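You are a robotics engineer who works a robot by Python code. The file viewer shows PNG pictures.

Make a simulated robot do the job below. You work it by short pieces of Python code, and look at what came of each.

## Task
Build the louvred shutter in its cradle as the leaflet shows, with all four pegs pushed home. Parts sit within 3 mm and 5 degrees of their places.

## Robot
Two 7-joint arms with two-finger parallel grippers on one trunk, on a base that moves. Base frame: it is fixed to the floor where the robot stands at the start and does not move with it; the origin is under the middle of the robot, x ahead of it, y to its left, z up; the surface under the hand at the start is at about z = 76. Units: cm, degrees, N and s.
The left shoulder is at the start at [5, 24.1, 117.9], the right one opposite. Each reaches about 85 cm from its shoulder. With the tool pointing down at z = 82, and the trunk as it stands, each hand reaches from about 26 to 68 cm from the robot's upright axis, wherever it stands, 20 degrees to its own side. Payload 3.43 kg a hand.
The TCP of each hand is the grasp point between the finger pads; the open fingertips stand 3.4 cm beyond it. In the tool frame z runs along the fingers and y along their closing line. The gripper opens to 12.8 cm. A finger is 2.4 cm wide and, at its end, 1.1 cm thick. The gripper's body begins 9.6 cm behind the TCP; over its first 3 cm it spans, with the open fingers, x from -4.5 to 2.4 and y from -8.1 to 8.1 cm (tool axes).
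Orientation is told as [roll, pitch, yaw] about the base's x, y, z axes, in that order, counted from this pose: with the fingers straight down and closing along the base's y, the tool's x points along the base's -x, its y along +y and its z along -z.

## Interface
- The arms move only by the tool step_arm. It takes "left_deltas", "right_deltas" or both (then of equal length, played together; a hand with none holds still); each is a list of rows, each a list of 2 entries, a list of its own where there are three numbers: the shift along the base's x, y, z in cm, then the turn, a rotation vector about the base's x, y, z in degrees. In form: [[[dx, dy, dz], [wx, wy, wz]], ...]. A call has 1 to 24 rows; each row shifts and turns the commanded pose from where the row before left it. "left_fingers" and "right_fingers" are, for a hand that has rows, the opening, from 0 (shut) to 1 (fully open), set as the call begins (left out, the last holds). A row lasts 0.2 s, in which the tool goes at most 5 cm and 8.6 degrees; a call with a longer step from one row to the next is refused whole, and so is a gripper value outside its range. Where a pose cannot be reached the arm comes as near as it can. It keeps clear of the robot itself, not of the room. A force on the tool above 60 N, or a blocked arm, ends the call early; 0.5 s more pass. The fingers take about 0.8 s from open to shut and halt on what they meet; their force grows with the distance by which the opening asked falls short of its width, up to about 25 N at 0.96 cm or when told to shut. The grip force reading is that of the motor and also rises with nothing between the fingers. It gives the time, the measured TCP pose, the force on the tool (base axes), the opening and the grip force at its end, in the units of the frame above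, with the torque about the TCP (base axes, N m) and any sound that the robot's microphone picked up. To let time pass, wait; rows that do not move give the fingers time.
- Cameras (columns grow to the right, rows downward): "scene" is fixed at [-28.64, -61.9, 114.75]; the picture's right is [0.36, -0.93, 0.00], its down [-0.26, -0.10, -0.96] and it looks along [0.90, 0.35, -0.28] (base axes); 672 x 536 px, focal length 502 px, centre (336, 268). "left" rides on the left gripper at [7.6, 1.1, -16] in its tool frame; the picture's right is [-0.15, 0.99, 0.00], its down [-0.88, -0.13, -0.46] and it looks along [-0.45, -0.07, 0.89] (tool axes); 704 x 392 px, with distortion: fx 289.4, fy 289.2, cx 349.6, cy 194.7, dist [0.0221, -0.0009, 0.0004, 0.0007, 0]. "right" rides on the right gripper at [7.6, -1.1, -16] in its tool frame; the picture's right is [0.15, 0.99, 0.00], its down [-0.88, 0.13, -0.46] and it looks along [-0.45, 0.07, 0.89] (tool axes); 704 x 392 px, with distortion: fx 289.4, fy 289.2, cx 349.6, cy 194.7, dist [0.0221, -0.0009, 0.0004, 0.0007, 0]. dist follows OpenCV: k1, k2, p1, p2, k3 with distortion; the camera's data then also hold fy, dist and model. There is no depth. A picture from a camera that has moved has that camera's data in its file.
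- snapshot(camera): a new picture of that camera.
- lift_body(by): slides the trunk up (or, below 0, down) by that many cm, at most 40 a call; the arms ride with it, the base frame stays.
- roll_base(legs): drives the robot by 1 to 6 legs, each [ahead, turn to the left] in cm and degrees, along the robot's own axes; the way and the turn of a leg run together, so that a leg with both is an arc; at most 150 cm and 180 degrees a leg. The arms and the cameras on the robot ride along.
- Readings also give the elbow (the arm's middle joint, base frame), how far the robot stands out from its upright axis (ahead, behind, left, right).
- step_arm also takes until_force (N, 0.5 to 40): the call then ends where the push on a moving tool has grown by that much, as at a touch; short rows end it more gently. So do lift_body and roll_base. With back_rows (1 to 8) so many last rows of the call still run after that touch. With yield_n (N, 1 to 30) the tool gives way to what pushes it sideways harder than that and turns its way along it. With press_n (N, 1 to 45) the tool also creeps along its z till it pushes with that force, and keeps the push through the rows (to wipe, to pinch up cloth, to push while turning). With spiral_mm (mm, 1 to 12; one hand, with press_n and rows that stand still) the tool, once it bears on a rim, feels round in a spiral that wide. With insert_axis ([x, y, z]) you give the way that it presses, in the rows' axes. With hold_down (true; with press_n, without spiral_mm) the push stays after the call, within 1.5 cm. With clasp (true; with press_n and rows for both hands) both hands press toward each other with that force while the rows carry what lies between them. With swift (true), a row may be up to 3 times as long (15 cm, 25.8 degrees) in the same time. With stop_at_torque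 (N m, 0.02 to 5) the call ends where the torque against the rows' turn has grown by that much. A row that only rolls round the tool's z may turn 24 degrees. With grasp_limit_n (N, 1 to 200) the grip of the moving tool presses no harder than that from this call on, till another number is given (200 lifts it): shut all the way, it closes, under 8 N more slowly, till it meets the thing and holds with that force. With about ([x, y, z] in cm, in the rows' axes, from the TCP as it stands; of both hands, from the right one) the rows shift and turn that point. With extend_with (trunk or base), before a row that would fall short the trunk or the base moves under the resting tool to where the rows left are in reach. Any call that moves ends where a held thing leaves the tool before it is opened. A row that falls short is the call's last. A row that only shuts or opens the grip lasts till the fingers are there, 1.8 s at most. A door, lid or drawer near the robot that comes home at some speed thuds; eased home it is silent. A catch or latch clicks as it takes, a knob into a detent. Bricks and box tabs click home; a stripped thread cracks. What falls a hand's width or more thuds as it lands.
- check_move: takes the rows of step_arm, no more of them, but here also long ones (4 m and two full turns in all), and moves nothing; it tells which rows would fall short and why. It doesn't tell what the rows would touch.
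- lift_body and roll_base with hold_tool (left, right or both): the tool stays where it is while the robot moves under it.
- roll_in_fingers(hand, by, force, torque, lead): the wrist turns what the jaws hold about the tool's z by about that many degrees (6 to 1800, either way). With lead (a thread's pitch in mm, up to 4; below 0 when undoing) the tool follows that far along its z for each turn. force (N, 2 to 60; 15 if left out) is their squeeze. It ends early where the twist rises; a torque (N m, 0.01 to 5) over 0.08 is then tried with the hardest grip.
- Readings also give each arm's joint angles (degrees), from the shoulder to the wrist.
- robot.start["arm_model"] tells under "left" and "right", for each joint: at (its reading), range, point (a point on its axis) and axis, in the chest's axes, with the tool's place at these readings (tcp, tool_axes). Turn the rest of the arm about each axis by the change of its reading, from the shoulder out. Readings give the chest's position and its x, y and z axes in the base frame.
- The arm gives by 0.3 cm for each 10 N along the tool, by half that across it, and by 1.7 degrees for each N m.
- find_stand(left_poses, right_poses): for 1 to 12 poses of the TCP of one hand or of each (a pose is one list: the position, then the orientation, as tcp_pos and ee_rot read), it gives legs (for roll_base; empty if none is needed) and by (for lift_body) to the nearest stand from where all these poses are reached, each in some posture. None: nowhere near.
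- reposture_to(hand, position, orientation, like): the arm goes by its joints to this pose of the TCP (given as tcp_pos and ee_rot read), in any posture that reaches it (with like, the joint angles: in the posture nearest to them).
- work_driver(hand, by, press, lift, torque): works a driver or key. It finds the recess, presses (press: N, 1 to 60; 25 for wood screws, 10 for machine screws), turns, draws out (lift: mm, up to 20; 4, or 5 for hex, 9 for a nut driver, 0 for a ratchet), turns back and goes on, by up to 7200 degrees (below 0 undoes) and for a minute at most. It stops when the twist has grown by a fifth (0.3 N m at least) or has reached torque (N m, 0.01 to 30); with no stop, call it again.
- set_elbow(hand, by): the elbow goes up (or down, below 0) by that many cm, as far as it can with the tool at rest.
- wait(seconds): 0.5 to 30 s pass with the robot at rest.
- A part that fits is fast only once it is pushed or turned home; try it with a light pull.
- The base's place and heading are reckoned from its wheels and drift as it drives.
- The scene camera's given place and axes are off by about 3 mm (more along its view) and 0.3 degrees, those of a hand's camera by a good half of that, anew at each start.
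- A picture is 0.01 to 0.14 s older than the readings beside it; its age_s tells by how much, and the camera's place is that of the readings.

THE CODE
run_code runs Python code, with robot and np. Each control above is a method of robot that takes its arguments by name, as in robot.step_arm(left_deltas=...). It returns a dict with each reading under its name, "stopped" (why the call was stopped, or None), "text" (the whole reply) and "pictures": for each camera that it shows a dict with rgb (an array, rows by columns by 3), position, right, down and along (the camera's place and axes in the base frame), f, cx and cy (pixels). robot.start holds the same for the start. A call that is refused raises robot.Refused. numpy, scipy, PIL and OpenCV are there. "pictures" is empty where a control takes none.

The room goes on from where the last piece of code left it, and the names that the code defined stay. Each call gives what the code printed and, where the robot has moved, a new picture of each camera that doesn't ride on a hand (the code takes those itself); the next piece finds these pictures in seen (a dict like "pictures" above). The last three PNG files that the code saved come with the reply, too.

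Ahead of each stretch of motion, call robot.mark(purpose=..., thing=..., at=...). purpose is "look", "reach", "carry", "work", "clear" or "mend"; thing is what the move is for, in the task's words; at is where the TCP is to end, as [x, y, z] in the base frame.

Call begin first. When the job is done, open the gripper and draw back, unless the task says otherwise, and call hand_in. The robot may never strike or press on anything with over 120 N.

Request:
begin()

```text
The code runs in /workdir/runs/start0.
t: 0.0
left_tcp_pos: [43.8, 5.19, 110.74]
left_ee_rot: [0.0, 0.0, 0.1]
left_force: [0.7, -0.2, -0.2]
left_ft_torque: [-0.01, -0.03, -0.02]
left_opening: 12.79
left_grasp_force: 0.0
left_joint angles: [113.8, 19.6, -91.0, 89.4, -67.5, 97.0, -108.9]
left_elbow: [32.17, 32.59, 130.14]
right_tcp_pos: [34.25, -37.59, 108.99]
right_ee_rot: [-0.1, 0.0, -0.2]
right_force: [-0.4, -0.3, -0.6]
right_ft_torque: [-0.01, -0.01, 0.02]
right_opening: 12.79
right_grasp_force: 0.0
right_joint angles: [-10.9, 109.2, 29.0, 116.8, -65.2, 96.2, -145.1]
right_elbow: [8.7, -53.2, 128.61]
trunk travel left (down, up): [-35.0, 5.1]
robot x, y, heading: [0.26, -0.12, -0.2]
stands out: [48.3, 28.0, 38.4, 60.2]
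chest position: [-0.05, 0.14, 117.87]
chest axes: [[1.0, 0.0, 0.0], [0.0, 1.0, 0.0], [0.0, 0.0, 1.0]]
at 0 s; pictures: scene
```

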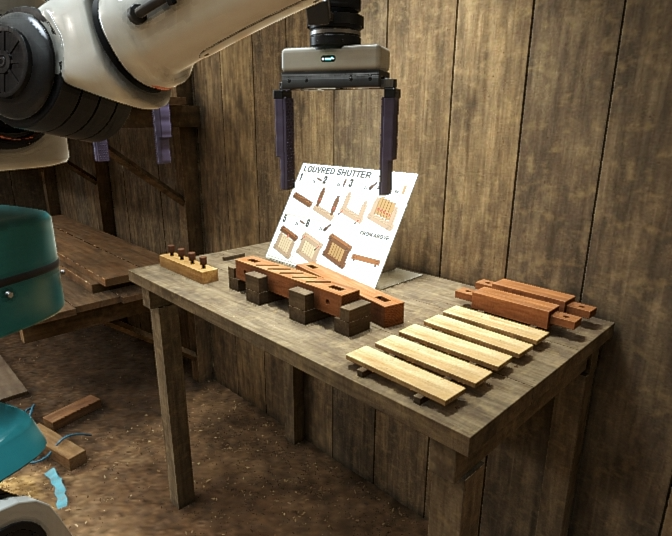

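```python
from PIL import Image
import cv2, json
print(robot.start.keys())
for k,v in robot.start.items():
    if k not in('pictures',): print(k, v if k!='text' else '')
def save(p,name,scale=1,crop=None):
    im=Image.fromarray(p['rgb'].astype(np.uint8))
    if crop: im=im.crop(crop)
    if scale!=1: im=im.resize((int(im.width*scale),int(im.height*scale)),Image.LANCZOS)
    im.save(name)
pl=robot.snapshot(camera='left'); pr=robot.snapshot(camera='right'); ps=robot.snapshot(camera='scene')
print(pl.keys(), {k:v for k,v in pl['pictures']['left'].items() if k!='rgb'})
L0=pl['pictures']['left'];R0=pr['pictures']['right'];S0=ps['pictures']['scene']
save(L0,'l.png',2);save(R0,'r.png',2);save(S0,'s.png',3,(120,140,620,440))
```

```text
dict_keys(['stopped', 'text', 't', 'left_tcp_pos', 'left_ee_rot', 'left_force', 'left_ft_torque', 'left_opening', 'left_grasp_force', 'left_joint angles', 'left_elbow', 'right_tcp_pos', 'right_ee_rot', 'right_force', 'right_ft_torque', 'right_opening', 'right_grasp_force', 'right_joint angles', 'right_elbow', 'trunk travel left (down, up)', 'robot x, y, heading', 'stands out', 'chest position', 'chest axes', 'pictures', 'arm_model'])
stopped None
text 
t 0.0
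left_tcp_pos [43.8, 5.19, 110.74]
left_ee_rot [0.0, 0.0, 0.1]
left_force [0.7, -0.2, -0.2]
left_ft_torque [-0.01, -0.03, -0.02]
left_opening 12.79
left_grasp_force 0.0
left_joint angles [113.8, 19.6, -91.0, 89.4, -67.5, 97.0, -108.9]
left_elbow [32.17, 32.59, 130.14]
right_tcp_pos [34.25, -37.59, 108.99]
right_ee_rot [-0.1, 0.0, -0.2]
right_force [-0.4, -0.3, -0.6]
right_ft_torque [-0.01, -0.01, 0.02]
right_opening 12.79
right_grasp_force 0.0
right_joint angles [-10.9, 109.2, 29.0, 116.8, -65.2, 96.2, -145.1]
right_elbow [8.7, -53.2, 128.61]
trunk travel left (down, up) [-35.0, 5.1]
robot x, y, heading [0.26, -0.12, -0.2]
stands out [48.3, 28.0, 38.4, 60.2]
chest position [-0.05, 0.14, 117.87]
chest axes [[1.0, 0.0, 0.0], [0.0, 1.0, 0.0], [0.0, 0.0, 1.0]]
arm_model {'left': {'at': [113.82, 19.63, -91.03, 89.41, -67.55, 97.03, -108.93], 'range': [[-66.0, 170.0], [-23.0, 147.0], [-147.0, 147.0], [2.0, 144.0], [-164.0, 164.0], [-115.0, 115.0], [-172.0, 172.0]], 'point': [[5.0, 17.67, 0.0], [5.0, 24.11, 0.0], [13.01, 27.24, 3.54], [32.34, 32.65, 12.03], [37.16, 24.33, 13.97], [43.76, 5.19, 16.48], [43.76, 5.19, 10.98]], 'axis': [[0.0, -1.0, 0.0], [-0.4039, 0.0, 0.9148], [-0.8616, -0.336, -0.3804], [0.3983, 0.017, -0.9171], [-0.3234, 0.9382, -0.1231], [0.9454, 0.3259, 0.0002], [-0.0004, 0.0006, 1.0]], 'slides': [False, False, False, False, False, False, False], 'tcp': [43.77, 5.18, -7.12], 'tool_axes': [[-1.0, -0.0016, -0.0004], [-0.0016, 1.0, -0.0006], [0.0004, -0.0006, -1.0]]}, 'right': {'at': [-10.87, 109.17, 29.03, 116.8, -65.24, 96.25, -145.05], 'range': [[-66.0, 170.0], [-23.0, 147.0], [-147.0, 147.0], [2.0, 144.0], [-164.0, 164.0], [-115.0, 115.0], [-172.0, 172.0]], 'point': [[5.0, -17.68, 0.0], [5.0, -24.12, 0.0], [5.58, -32.9, 3.0], [8.81, -53.08, 10.57], [17.6, -49.16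, 12.45], [34.24, -37.57, 14.68], [34.24, -37.57, 9.18]], 'axis': [[0.0, -1.0, 0.0], [-0.9821, 0.0, 0.1886], [0.0619, -0.9445, 0.3225], [-0.3208, 0.2872, 0.9026], [0.8157, 0.5682, 0.1091], [-0.5716, 0.8206, -0.0001], [0.0003, 0.0001, -1.0]], 'slides': [False, False, False, False, False, False, False], 'tcp': [34.25, -37.57, -8.92], 'tool_axes': [[-1.0, 0.0015, -0.0003], [0.0015, 1.0, 0.0001], [0.0003, 0.0001, -1.0]]}}
dict_keys(['stopped', 'text', 'taken', 'pictures']) {'position': array([ 36.22,   6.36, 126.73]), 'right': array([ 0.1435,  0.9897, -0.0011]), 'down': array([ 0.8813, -0.1272,  0.4552]), 'along': array([ 0.4504, -0.0663, -0.8904]), 'f': 289.4, 'cx': 349.6, 'cy': 194.7, 'fy': 289.2, 'dist': array([ 0.0221, -0.0009,  0.0004,  0.0007,  0.    ]), 'model': 'radial', 'age_s': 0.049}
at 0 s; pictures: l.png, r.png, s.png
```

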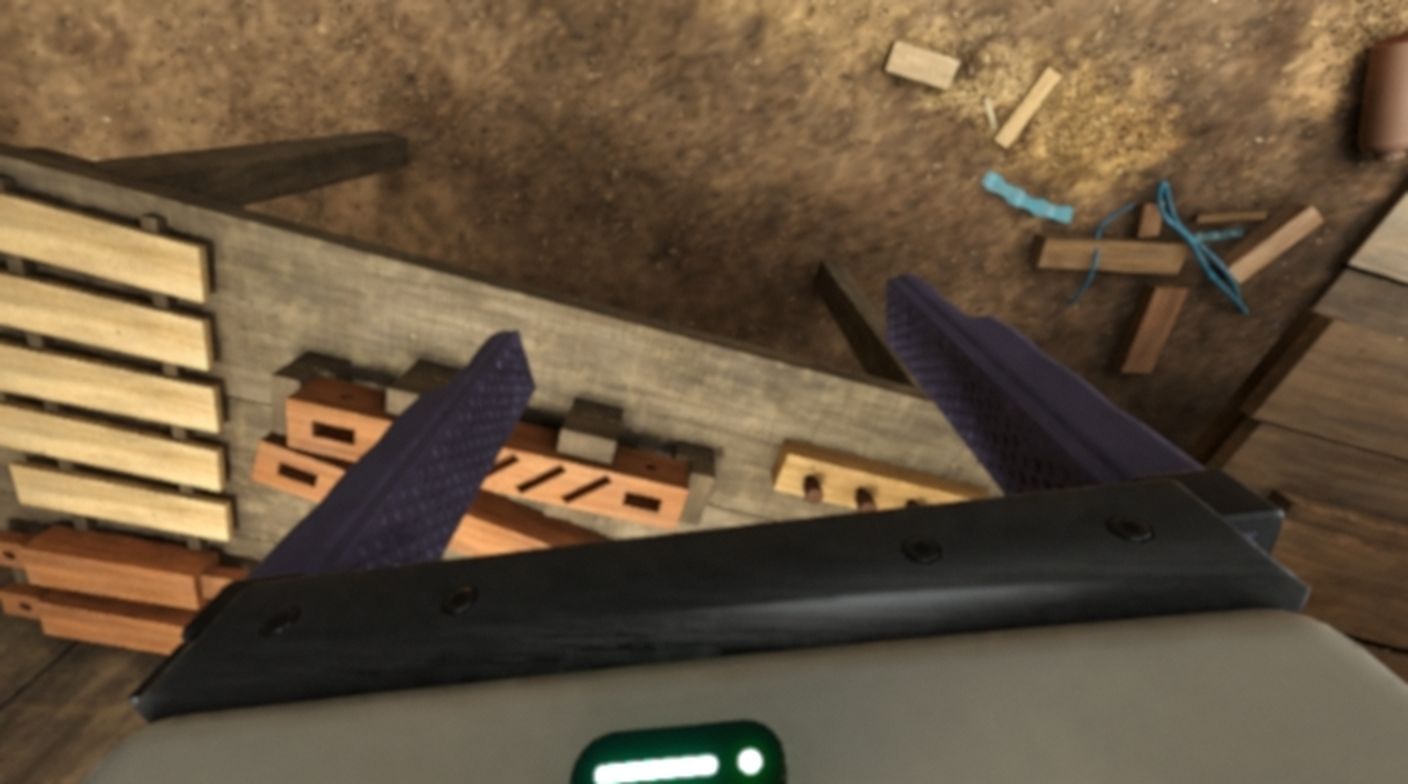

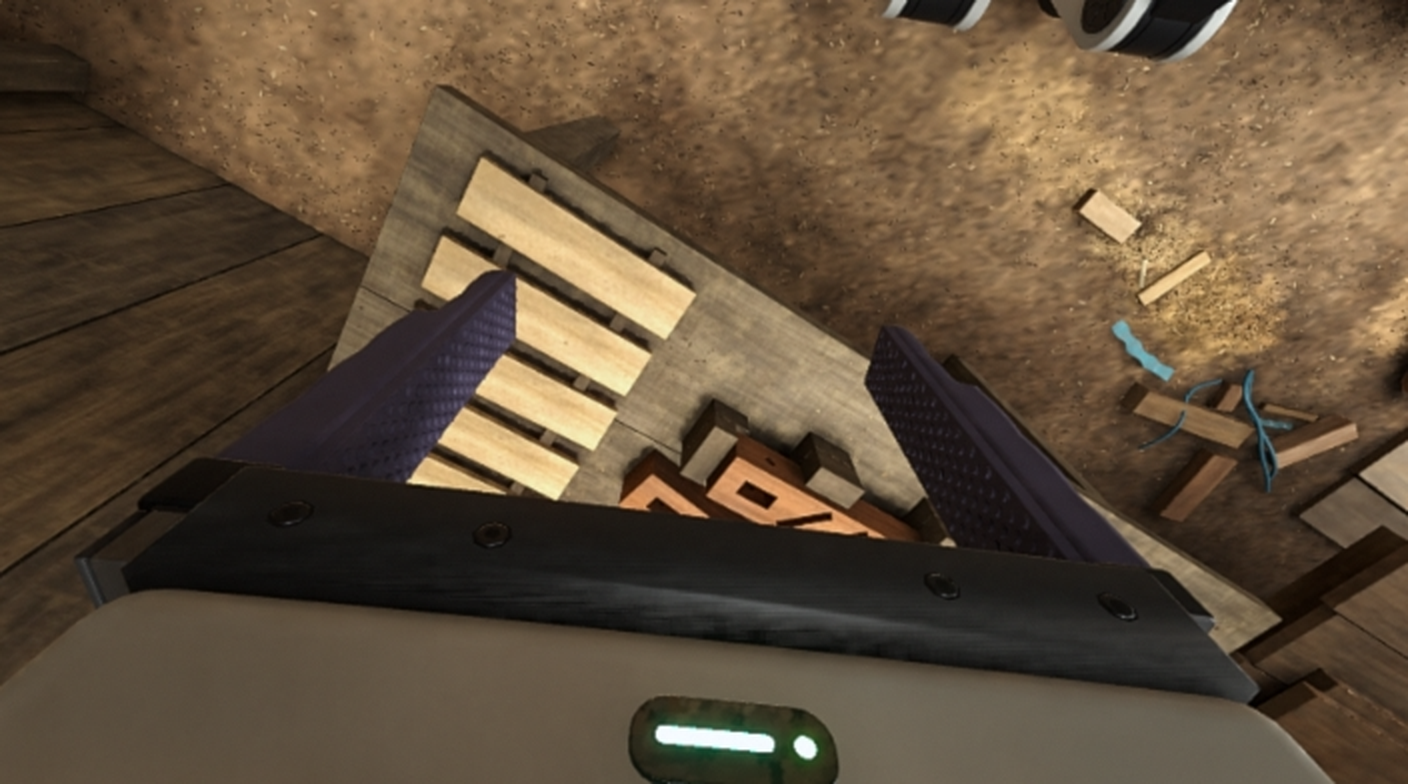

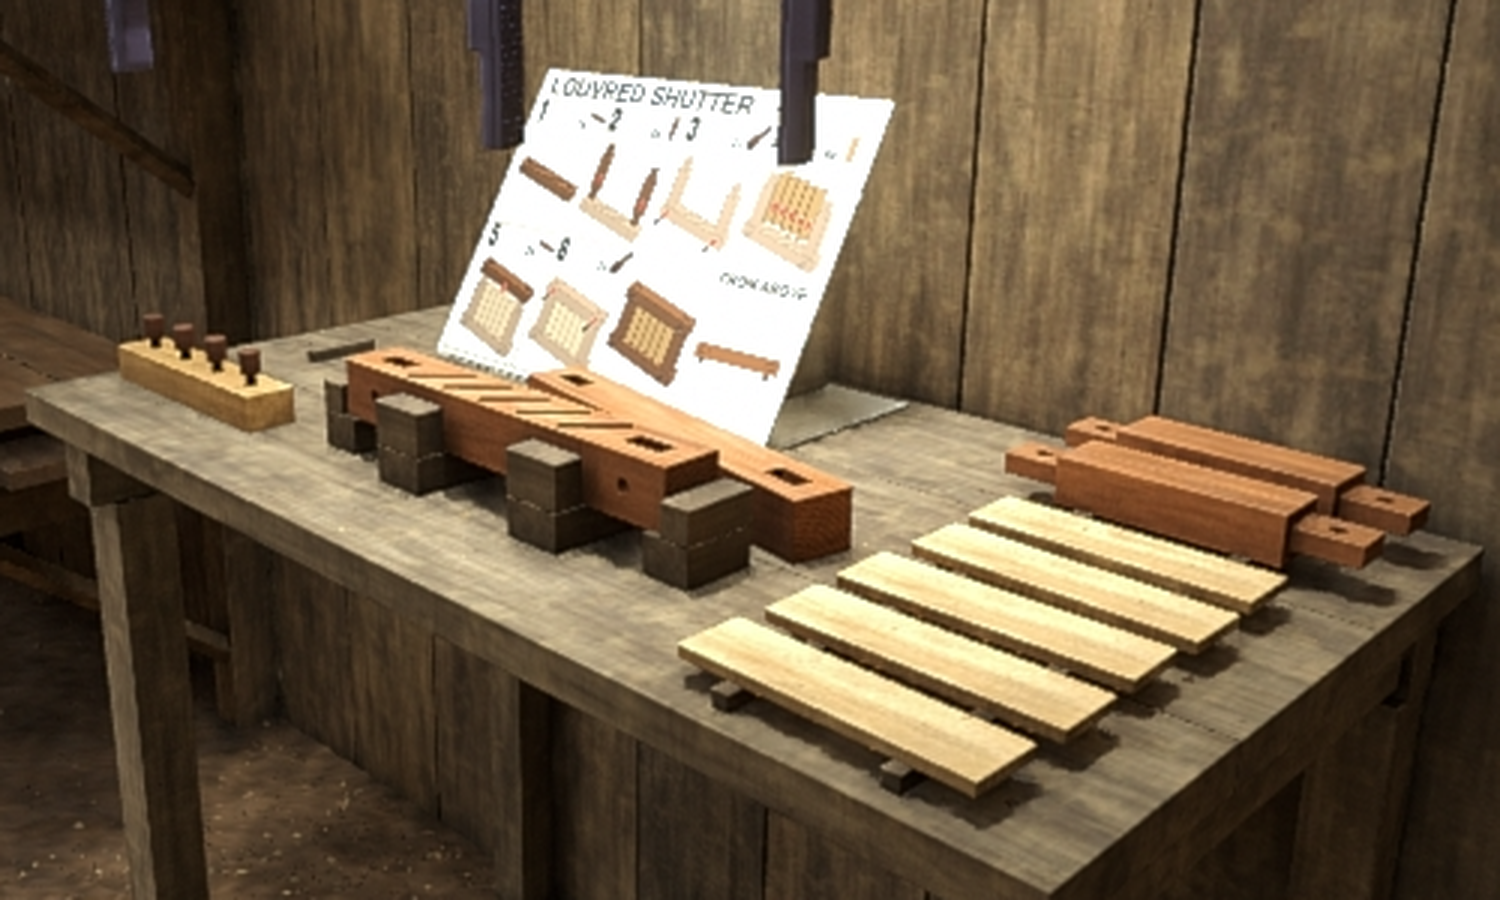

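```python
def snap(cam,n=1):
    ps=[robot.snapshot(camera=cam)['pictures'][cam] for _ in range(n)]
    p=dict(ps[0]); p['rgb']=np.mean([q['rgb'].astype(float) for q in ps],axis=0).round().astype(np.uint8)
    return p
S0=snap('scene',8)
save(S0,'a.png',9,(260,155,425,295))
save(S0,'b.png',7,(215,235,415,345))
save(S0,'c.png',5,(335,265,620,415))
```

```text
at 0 s; pictures: a.png, b.png, c.png
```

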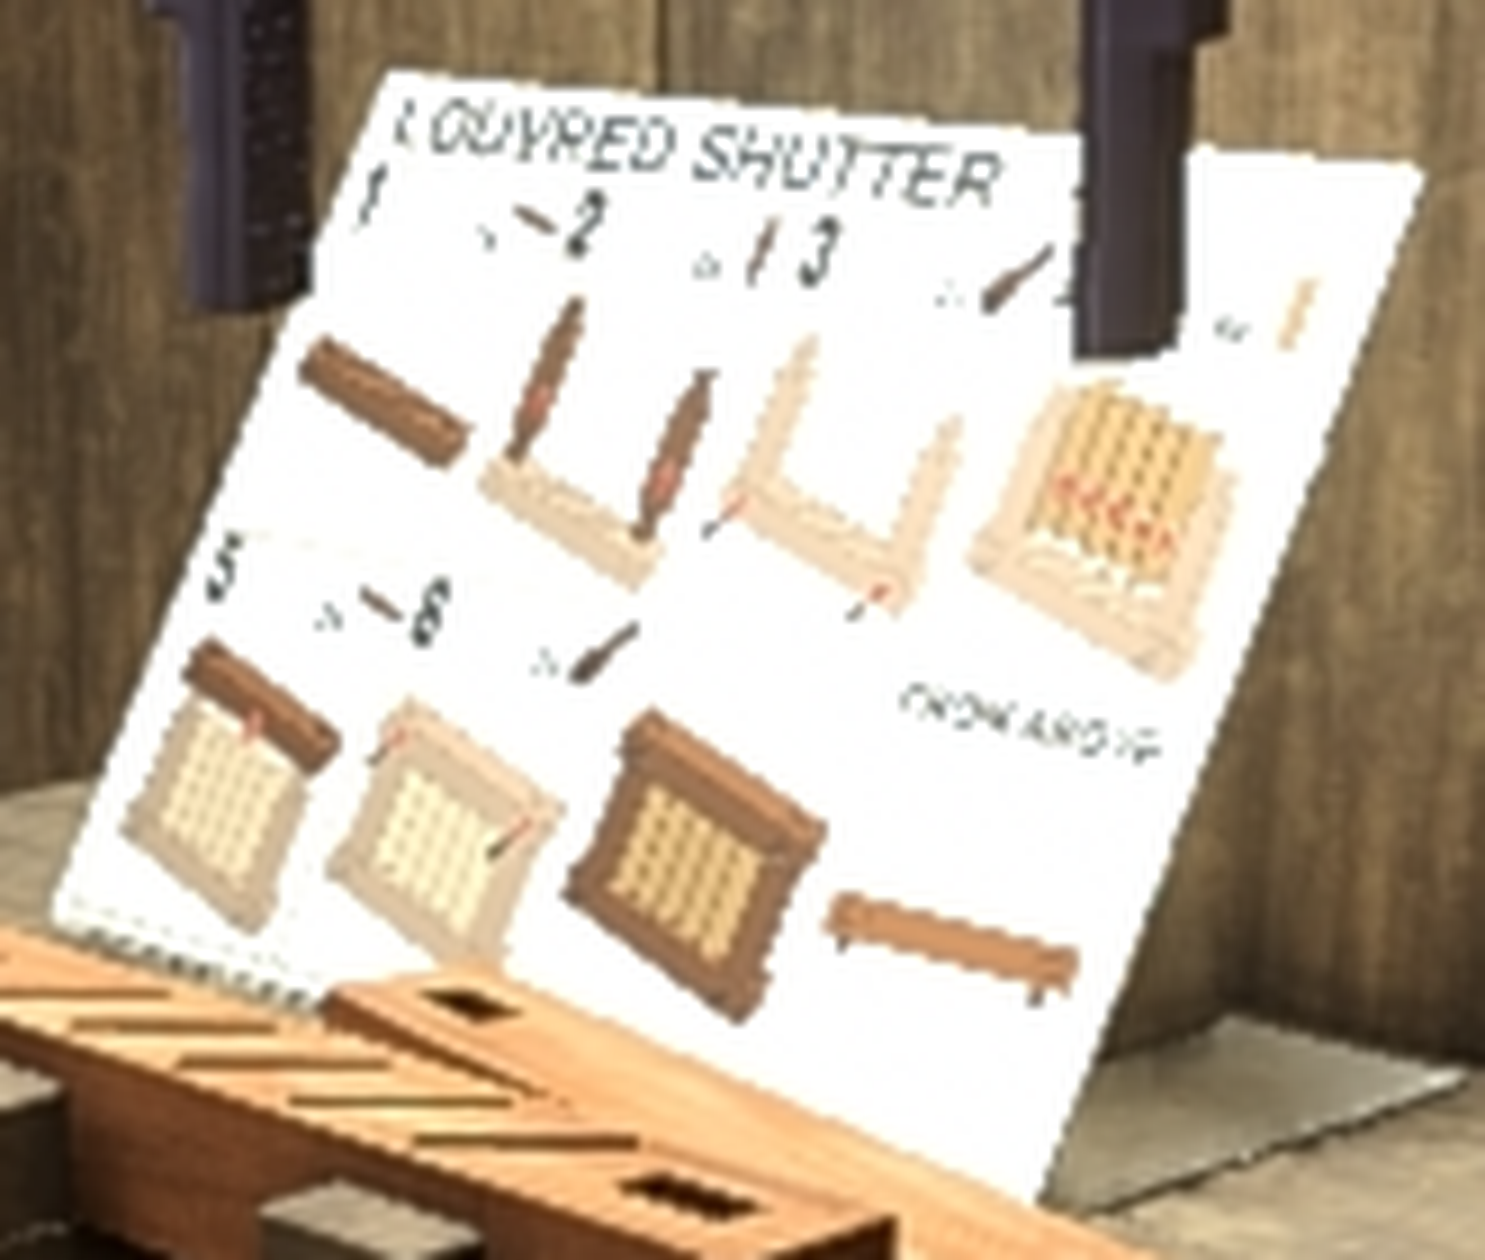

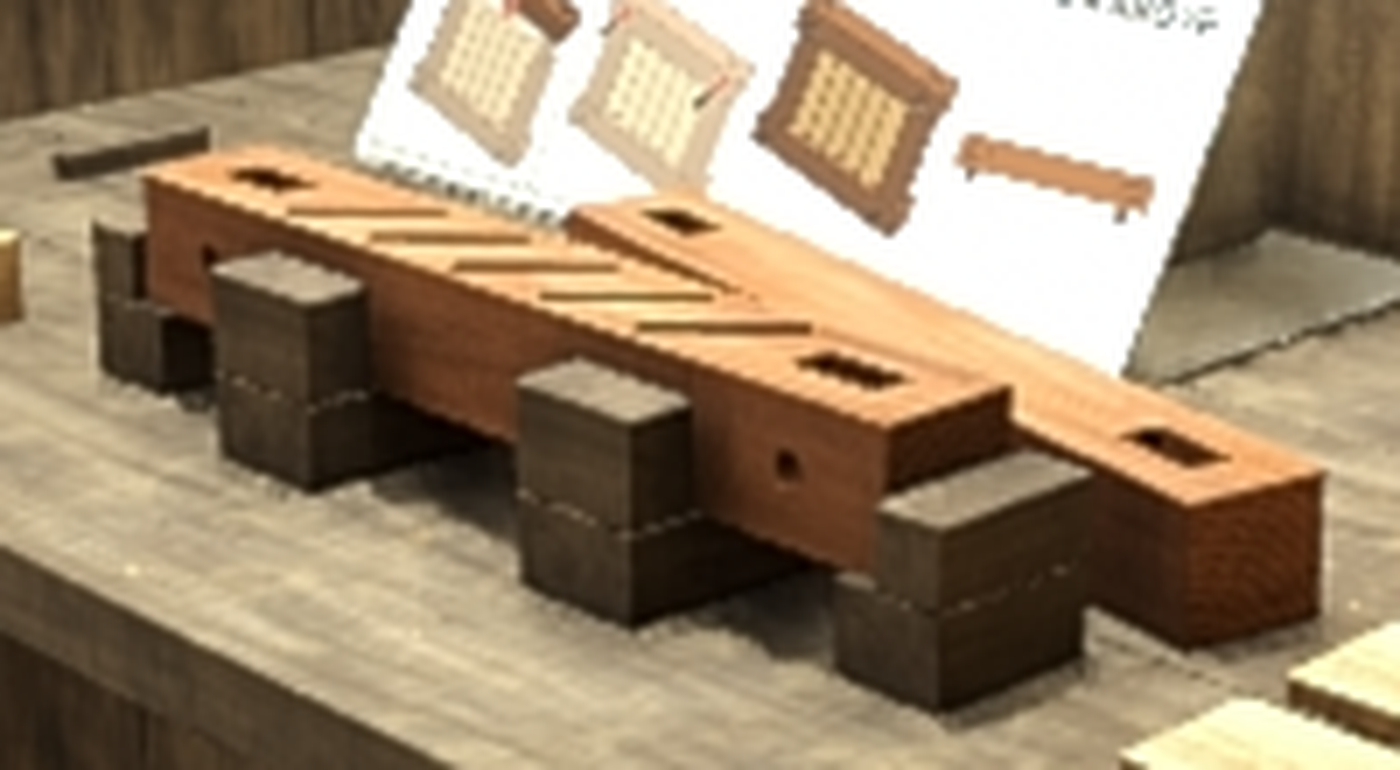

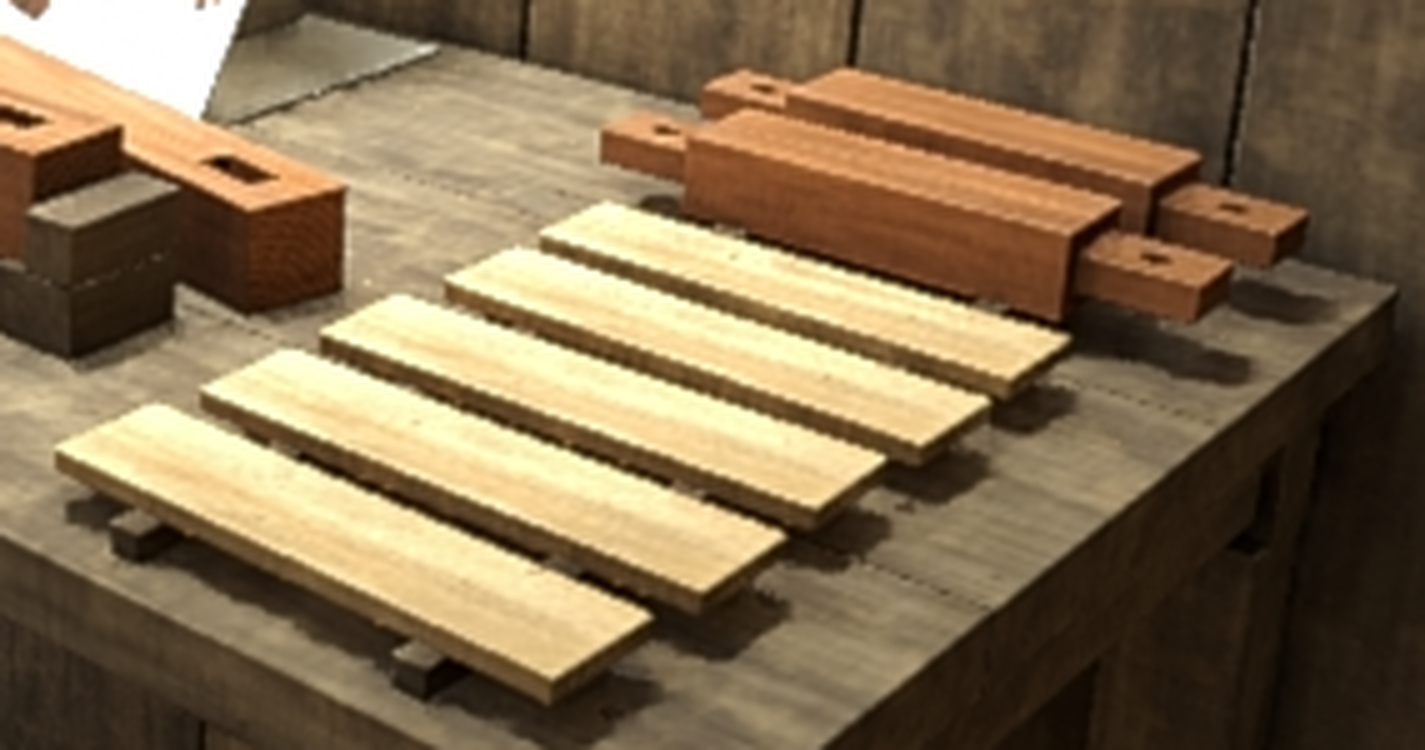

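```python
from scipy.spatial.transform import Rotation as Rot
from scipy.optimize import least_squares
np.set_printoptions(precision=2,suppress=True,linewidth=150)
def KD(p):
    K=np.array([[p['f'],0,p['cx']],[0,p.get('fy',p['f']),p['cy']],[0,0,1.]])
    return K,np.array(p.get('dist',np.zeros(5)),float)
def camR(p): return np.array([p['right'],p['down'],p['along']],float)
def ray(p,uv):
    K,D=KD(p)
    n=cv2.undistortPoints(np.array(uv,float).reshape(-1,1,2),K,D).reshape(-1,2)
    d=np.c_[n,np.ones(len(n))]@camR(p)
    d/=np.linalg.norm(d,axis=1)[:,None]
    return d if np.ndim(uv)>1 else d[0]
def onz(p,uv,z):
    d=ray(p,uv);o=np.array(p['position'])
    t=(z-o[2])/d[...,2]
    return o+d*(t[...,None] if np.ndim(uv)>1 else t)
def proj(p,X):
    X=np.array(X,float);K,D=KD(p)
    Xc=(X.reshape(-1,3)-p['position'])@camR(p).T
    uv=cv2.projectPoints(Xc,np.zeros(3),np.zeros(3),K,D)[0].reshape(-1,2)
    return uv if X.ndim>1 else uv[0]
def tri(*pairs):
    A=np.zeros((3,3));b=np.zeros(3)
    for p,uv in pairs:
        d=ray(p,uv);M=np.eye(3)-np.outer(d,d);A+=M;b+=M@np.array(p['position'])
    X=np.linalg.solve(A,b)
    return X,[np.round(proj(p,X)-uv,1) for p,uv in pairs]
print({k:v for k,v in S0.items() if k!='rgb'})
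L0=snap('left',6);R0=snap('right',6)
print({k:v for k,v in R0.items() if k!='rgb'})
# table corners
print('near-right corner',tri((S0,(470,436)),(R0,(220,42))))
print('near-left corner',tri((S0,(129,271)),(R0,(640,310))))
for uv in [(470,436),(129,271),(613,322)]: print(onz(S0,uv,76))
save(L0,'a.png',4,(0,70,380,340));save(R0,'b.png',4,(170,30,520,290))
save(S0,'c.png',10,(125,230,265,310))
```

```text
{'position': array([-28.64, -61.9 , 114.75]), 'right': array([ 0.36, -0.93,  0.  ]), 'down': array([-0.26, -0.1 , -0.96]), 'along': array([ 0.9 ,  0.35, -0.28]), 'f': 502.5, 'cx': 336.0, 'cy': 268.0, 'age_s': 0.063}
{'position': array([ 26.68, -38.64, 124.96]), 'right': array([-0.14,  0.99,  0.  ]), 'down': array([0.88, 0.13, 0.46]), 'along': array([ 0.45,  0.07, -0.89]), 'f': 289.4, 'cx': 349.6, 'cy': 194.7, 'fy': 289.2, 'dist': array([ 0.02, -0.  ,  0.  ,  0.  ,  0.  ]), 'model': 'radial', 'age_s': 0.026}
near-right corner (array([ 29.11, -57.66,  76.55]), [array([-1. ,  0.3]), array([-0.9,  0.2])])
near-left corner (array([70.82, 35.1 , 76.9 ]), [array([1.2, 0.7]), array([2.2, 0.5])])
[ 30.06 -57.71  76.  ]
[73.64 38.22 76.  ]
[ 80.15 -80.06  76.  ]
at 0 s; pictures: a.png, b.png, c.png
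```

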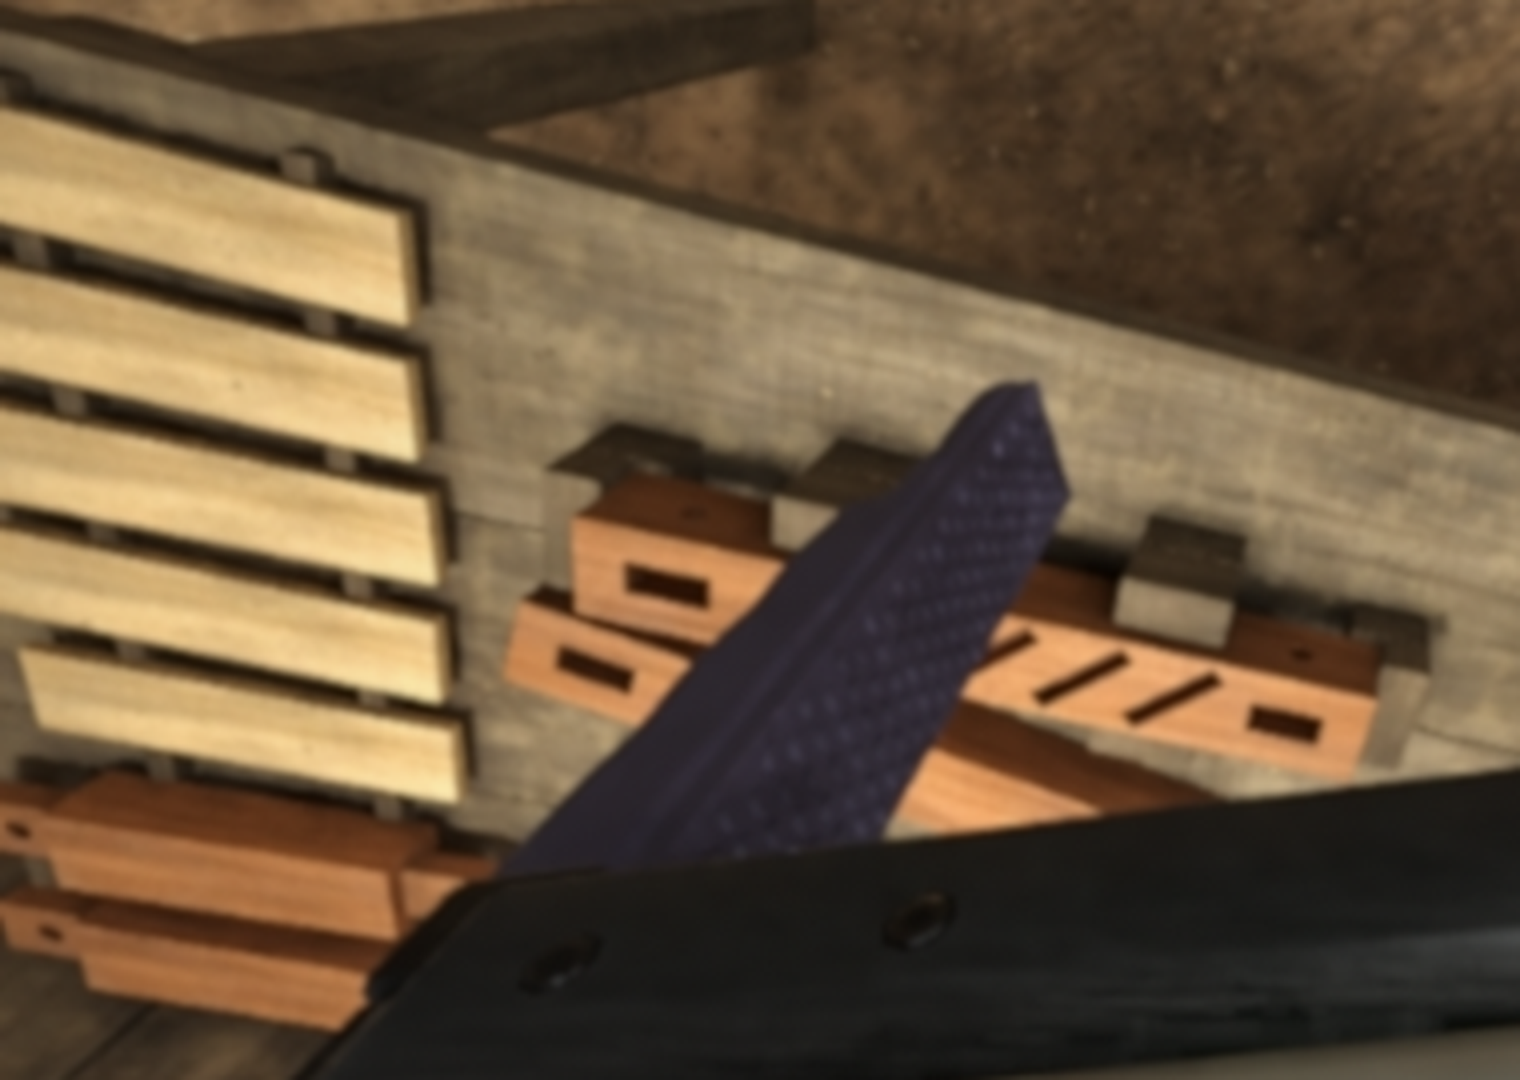

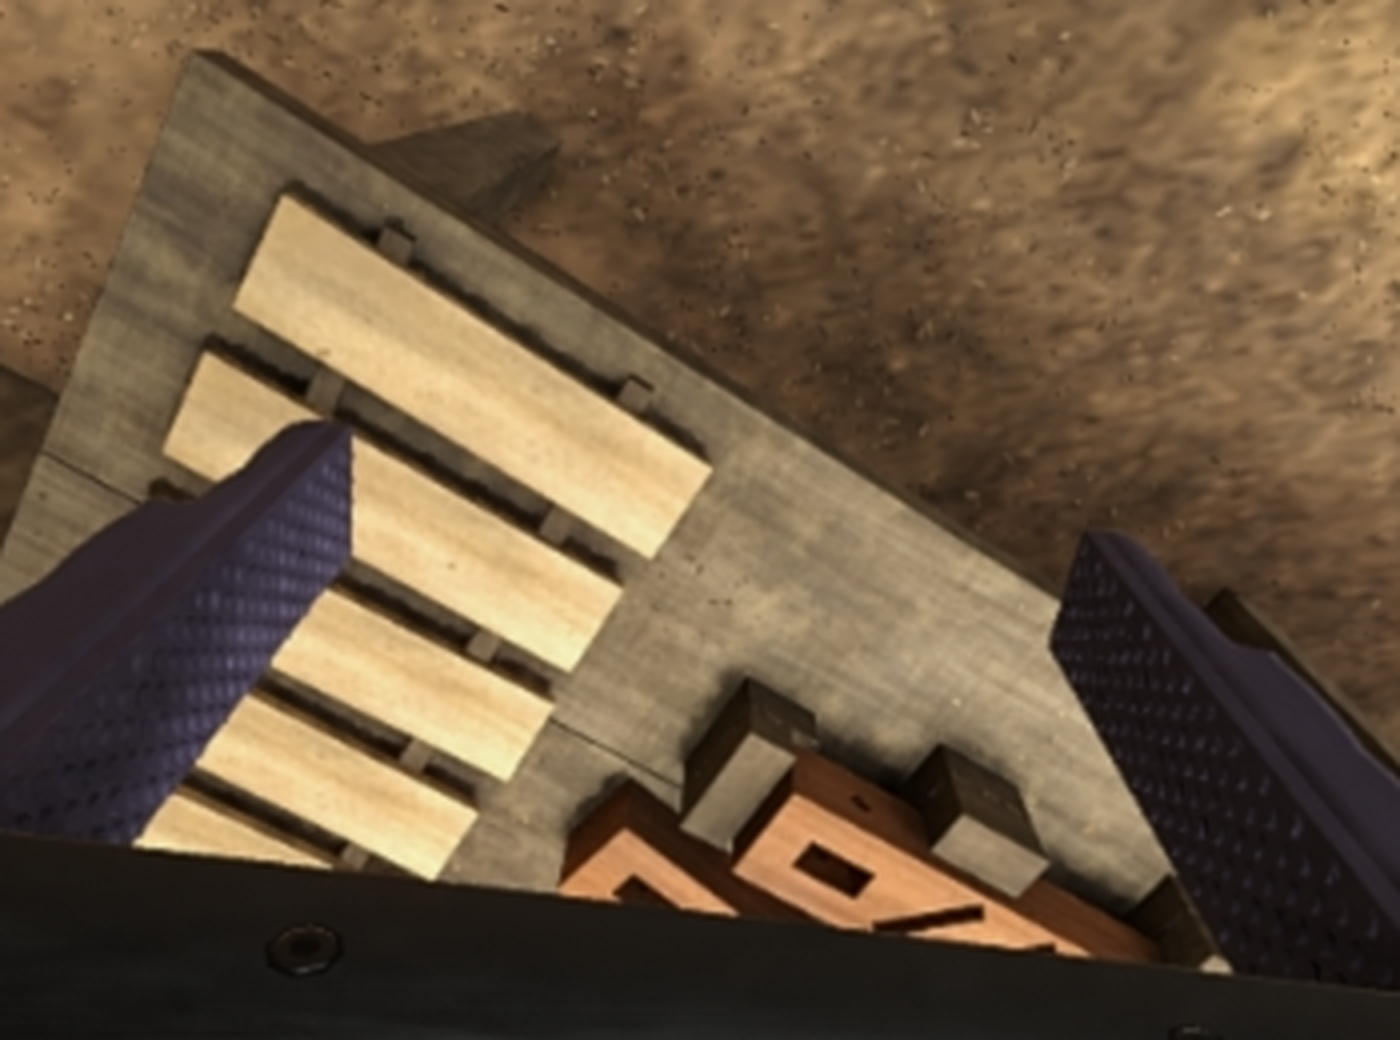

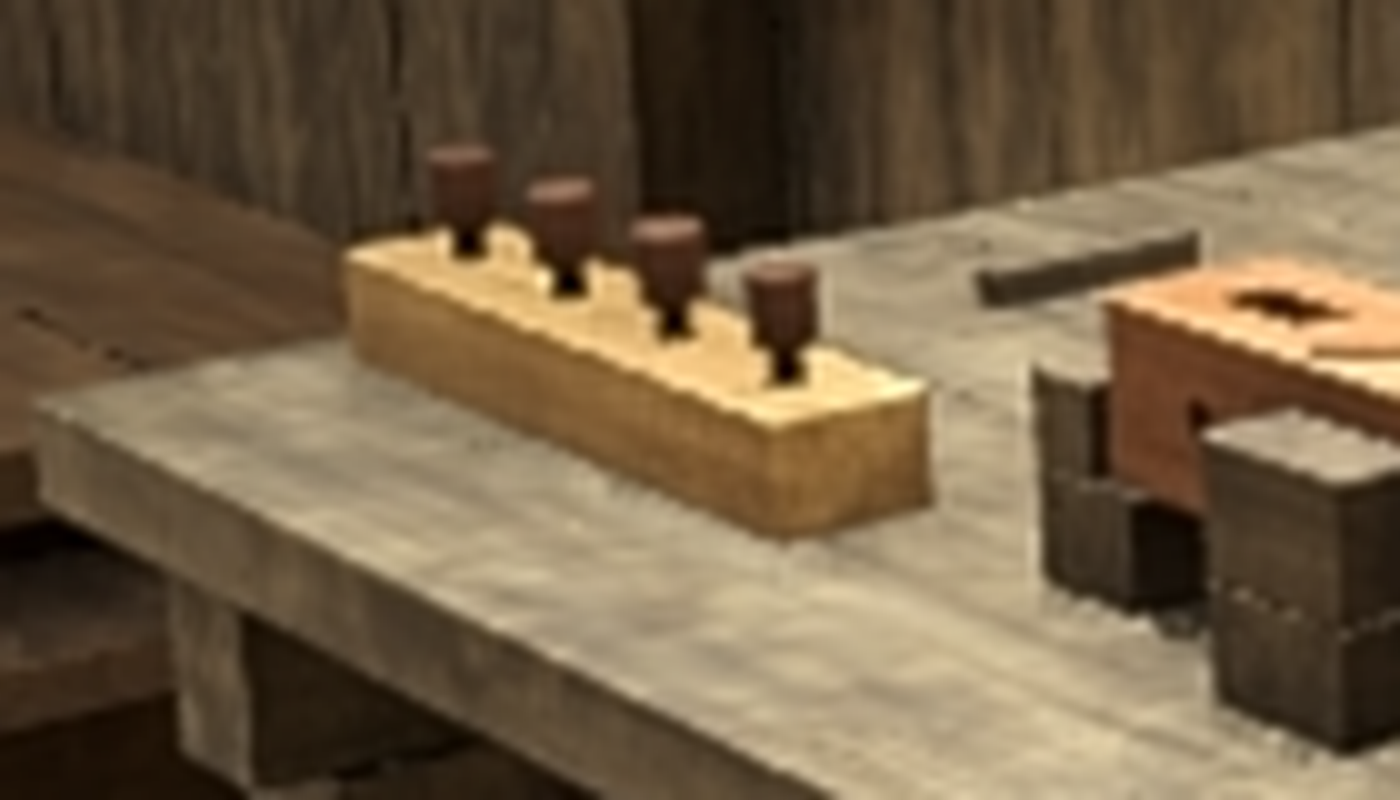

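```python
def Z(o,s): return lambda x,y: np.array([o[0]+x/s,o[1]+y/s])
sb=Z((215,235),7); sc=Z((335,265),5); la=Z((0,70),4); rb=Z((170,30),4); sp=Z((125,230),10)
th=np.radians(-24.4)
U=np.array([np.cos(th),np.sin(th),0]);V=np.array([-np.sin(th),np.cos(th),0]);W=np.array([0,0,1.])
def T(X): return np.array([X@U,X@V,X@W]).T
def show(n,*pairs):
    X,e=tri(*pairs);print(n,X,'uv',T(X),e);return X
show('st1 nr',(S0,sb(888,428)),(L0,la(572,517)),(R0,rb(794,793)))
show('st1 fr',(S0,sb(1008,386)),(L0,la(575,612)),(R0,rb(735,862)))
show('st1 nl',(S0,sb(143,180)),(L0,la(1377,697)))
show('st1 fl',(S0,sb(265,143)),(L0,la(1353,778)))
show('mort r',(S0,sb(853,371)),(L0,la(667,586)),(R0,rb(833,869)))
show('mort l',(S0,sb(273,179)),(L0,la(1286,724)))
show('hole r',(S0,sb(788,464)),(L0,la(692,513)),(R0,rb(861,802)))
show('hole l',(S0,sb(212,258)),(L0,la(1301,654)))
show('st2 nr',(S0,sb(1187,505)),(L0,la(524,600)),(R0,rb(626,828)))
show('st2 fr',(S0,sb(1327,472)),(L0,la(504,680)))
show('st2 mort',(S0,sb(1175,447)),(L0,la(595,670)))
show('slat1 nl',(S0,sc(55,447)),(L0,la(398,208)),(R0,rb(712,470)))
show('slat1 fl',(S0,sc(155,403)),(L0,la(408,325)),(R0,rb(652,558)))
show('slat1 nr',(S0,sc(550,683)),(R0,rb(286,195)))
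show('slat1 fr',(S0,sc(653,615)),(R0,rb(234,304)))
show('slat2 nl',(S0,sc(201,389)),(L0,la(408,355)),(R0,rb(622,590)))
show('slat3 nl',(S0,sc(320,333)),(L0,la(425,490)),(R0,rb(553,707)))
show('slat4 nl',(S0,sc(444,280)),(L0,la(435,610)),(R0,rb(477,814)))
show('slat5 nl',(S0,sc(540,235)),(L0,la(448,720)))
show('slat5 nr',(S0,sc(1010,383)),(L0,la(18,648)))
show('rail1 nl',(S0,sc(686,135)),(L0,la(390,872)))
show('rail1 nr',(S0,sc(1073,236)),(L0,la(45,822)))
show('rail1 hole r',(S0,sc(1155,259)),(L0,la(18,829)))
show('rail2 hole r',(S0,sc(1234,208)),(L0,la(52,932)))
show('peg1',(S0,sp(782,270)),(L0,(407,247)))
show('peg2',(S0,sp(668,225)),(L0,(433,253)))
for n,uv in dict(blk_nr=sp(780,540),blk_fr=sp(932,503),blk_nl=sp(355,358),lf_r=(376,288),thing1=sp(990,308),thing2=sp(1197,262),st2b=sb(1187,648),cr=sb(940,712),cr2=sb(632,627),cr3=sb(313,492),stand=sb(1400,280)).items(): print(n,T(onz(S0,uv,76.3)))
```

```text
st1 nr [ 53.78 -31.23  83.75] uv [61.88 -6.23 83.75] [array([0.3, 1.2]), array([-1.3, -0.3]), array([1.1, 1.4])]
st1 fr [ 58.   -33.16  83.78] uv [66.52 -6.24 83.78] [array([0.3, 1.5]), array([-1.4, -1.3]), array([0.9, 2.7])]
st1 nl [67.89  0.64 83.97] uv [61.56 28.63 83.97] [array([-0.6,  0.4]), array([-0.5,  0.8])]
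st1 fl [72.34 -1.27 84.22] uv [66.4  28.73 84.22] [array([-1.1,  0.9]), array([-1. ,  1.5])]
mort r [ 57.5  -28.8   83.82] uv [64.26 -2.47 83.82] [array([0.2, 1.5]), array([-1.5, -0.2]), array([1.3, 1.7])]
mort l [68.72 -3.75 84.17] uv [64.14 24.97 84.17] [array([-0.8,  0.7]), array([-0.7,  1.1])]
hole r [ 55.15 -27.8   81.79] uv [61.7  -2.54 81.79] [array([0.2, 1.4]), array([-1.4, -0.3]), array([1.2, 1.6])]
hole l [66.39 -2.76 82.03] uv [61.6  24.91 82.03] [array([-0.7,  0.5]), array([-0.6,  0.9])]
st2 nr [ 58.82 -38.08  80.73] uv [ 69.3  -10.38  80.73] [array([0.3, 1.3]), array([-1.5, -0.2]), array([1.1, 1.4])]
st2 fr [ 62.98 -40.87  80.85] uv [ 74.24 -11.2   80.85] [array([-0.2,  0.3]), array([-0.3,  0.3])]
st2 mort [ 63.07 -36.38  80.94] uv [72.46 -7.07 80.94] [array([-0.4,  0.5]), array([-0.5,  0.5])]
slat1 nl [ 41.65 -36.45  78.3 ] uv [ 52.99 -15.99  78.3 ] [array([-0. ,  1.5]), array([-2. ,  1.1]), array([1.6, 0.2])]
slat1 fl [ 46.15 -38.5   78.32] uv [ 57.93 -16.    78.32] [array([0.4, 1.1]), array([-1.6, -0.4]), array([1.2, 1.3])]
slat1 nr [ 33.39 -53.9   78.34] uv [ 52.67 -35.3   78.34] [array([ 0.6, -0.2]), array([ 0.6, -0.1])]
slat1 fr [ 37.67 -56.01  78.55] uv [ 57.44 -35.45  78.55] [array([-0.,  0.]), array([0., 0.])]
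slat2 nl [ 47.7  -39.57  78.24] uv [ 59.79 -16.33  78.24] [array([-0.1,  1.7]), array([-2.3,  1.2]), array([1.6, 0.4])]
slat3 nl [ 53.99 -42.16  78.28] uv [ 66.58 -16.1   78.28] [array([-0. ,  1.2]), array([-1.7,  1.1]), array([1.2, 0.1])]
slat4 nl [ 60.38 -45.31  78.28] uv [ 73.71 -16.32  78.28] [array([-0.3,  1.6]), array([-2.2,  2. ]), array([ 1.3, -0.3])]
slat5 nl [ 66.59 -47.78  78.31] uv [ 80.38 -16.    78.31] [array([-0.9,  1.2]), array([-1.2,  1.2])]
slat5 nr [ 59.18 -65.5   78.19] uv [ 80.95 -35.2   78.19] [array([ 0. , -0.1]), array([ 0.1, -0.1])]
rail1 nl [ 73.64 -52.53  80.97] uv [ 88.76 -17.42  80.97] [array([-0.4,  0.7]), array([-0.7,  0.7])]
rail1 nr [ 67.82 -67.39  80.78] uv [ 89.6  -33.35  80.78] [array([-0.1,  0.1]), array([-0.1,  0.1])]
rail1 hole r [ 68.61 -70.32  79.97] uv [ 91.53 -35.7   79.97] [array([-0.1,  0.2]), array([-0.2,  0.1])]
rail2 hole r [ 75.62 -73.48  79.96] uv [ 99.22 -35.68  79.96] [array([-0.2,  0.3]), array([-0.4,  0.3])]
peg1 [71.   11.96 82.98] uv [59.71 40.22 82.98] [array([-1. ,  0.5]), array([-0.8,  1.2])]
peg2 [72.84 16.66 83.26] uv [59.45 45.27 83.26] [array([-1. ,  0.5]), array([-0.8,  1.2])]
blk_nr [59.24 39.96 76.3 ]
blk_fr [63.59 39.98 76.3 ]
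blk_nl [59.34 63.12 76.3 ]
lf_r [87.58  7.73 76.3 ]
thing1 [74.98 55.25 76.3 ]
thing2 [82.3  55.44 76.3 ]
st2b [70.22 -9.68 76.3 ]
cr [62.14 -7.89 76.3 ]
cr2 [60.15  2.34 76.3 ]
cr3 [60.24 17.66 76.3 ]
stand [103.13   7.71  76.3 ]
at 0 s; pictures: none, as the robot has not moved
```

```python
def gam(p,g=0.6):
    q=dict(p);q['rgb']=(255*(p['rgb']/255.)**g).astype(np.uint8);return q
save(gam(R0),'a.png',5,(420,0,704,110))
save(gam(S0),'b.png',2.4)
save(gam(R0),'c.png',2)
print('slot',T(onz(L0,la(1037,700),83.8)),T(onz(L0,la(1127,655),83.8)),T(onz(L0,la(1128,720),83.8)),T(onz(L0,la(1218,678),83.8)))
for uv in [(45,50),(110,92),(165,118)]: print('wall foot',T(onz(R0,uv,0)))
print('leg',T(onz(R0,rb(530,115),0)),T(onz(R0,rb(558,148),0)),T(onz(L0,la(815,0),0)),T(onz(L0,la(815,50),0)))
print('st2 left',T(onz(S0,sb(568,212),80.8)),T(onz(S0,sb(690,188),80.8)),T(onz(S0,sb(682,220),80.8)))
print('leaflet bl',T(onz(S0,sb(357,152),76.5)))
```

```text
slot [65.95 13.85 83.8 ] [62.37 17.35 83.8 ] [65.93 18.03 83.8 ] [62.47 21.51 83.8 ]
wall foot [ 104.69 -119.85    0.  ]
wall foot [107.31 -96.5    0.  ]
wall foot [105.75 -75.08   0.  ]
leg [ 54.05 -37.1    0.  ] [ 55.14 -33.39   0.  ] [ 55.  -33.1  -0. ] [ 59.79 -32.86   0.  ]
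st2 left [76.63 24.58 80.8 ] [81.87 23.94 80.8 ] [78.83 20.97 80.8 ]
leaflet bl [86.06 49.84 76.5 ]
at 0 s; pictures: a.png, b.png, c.png
```

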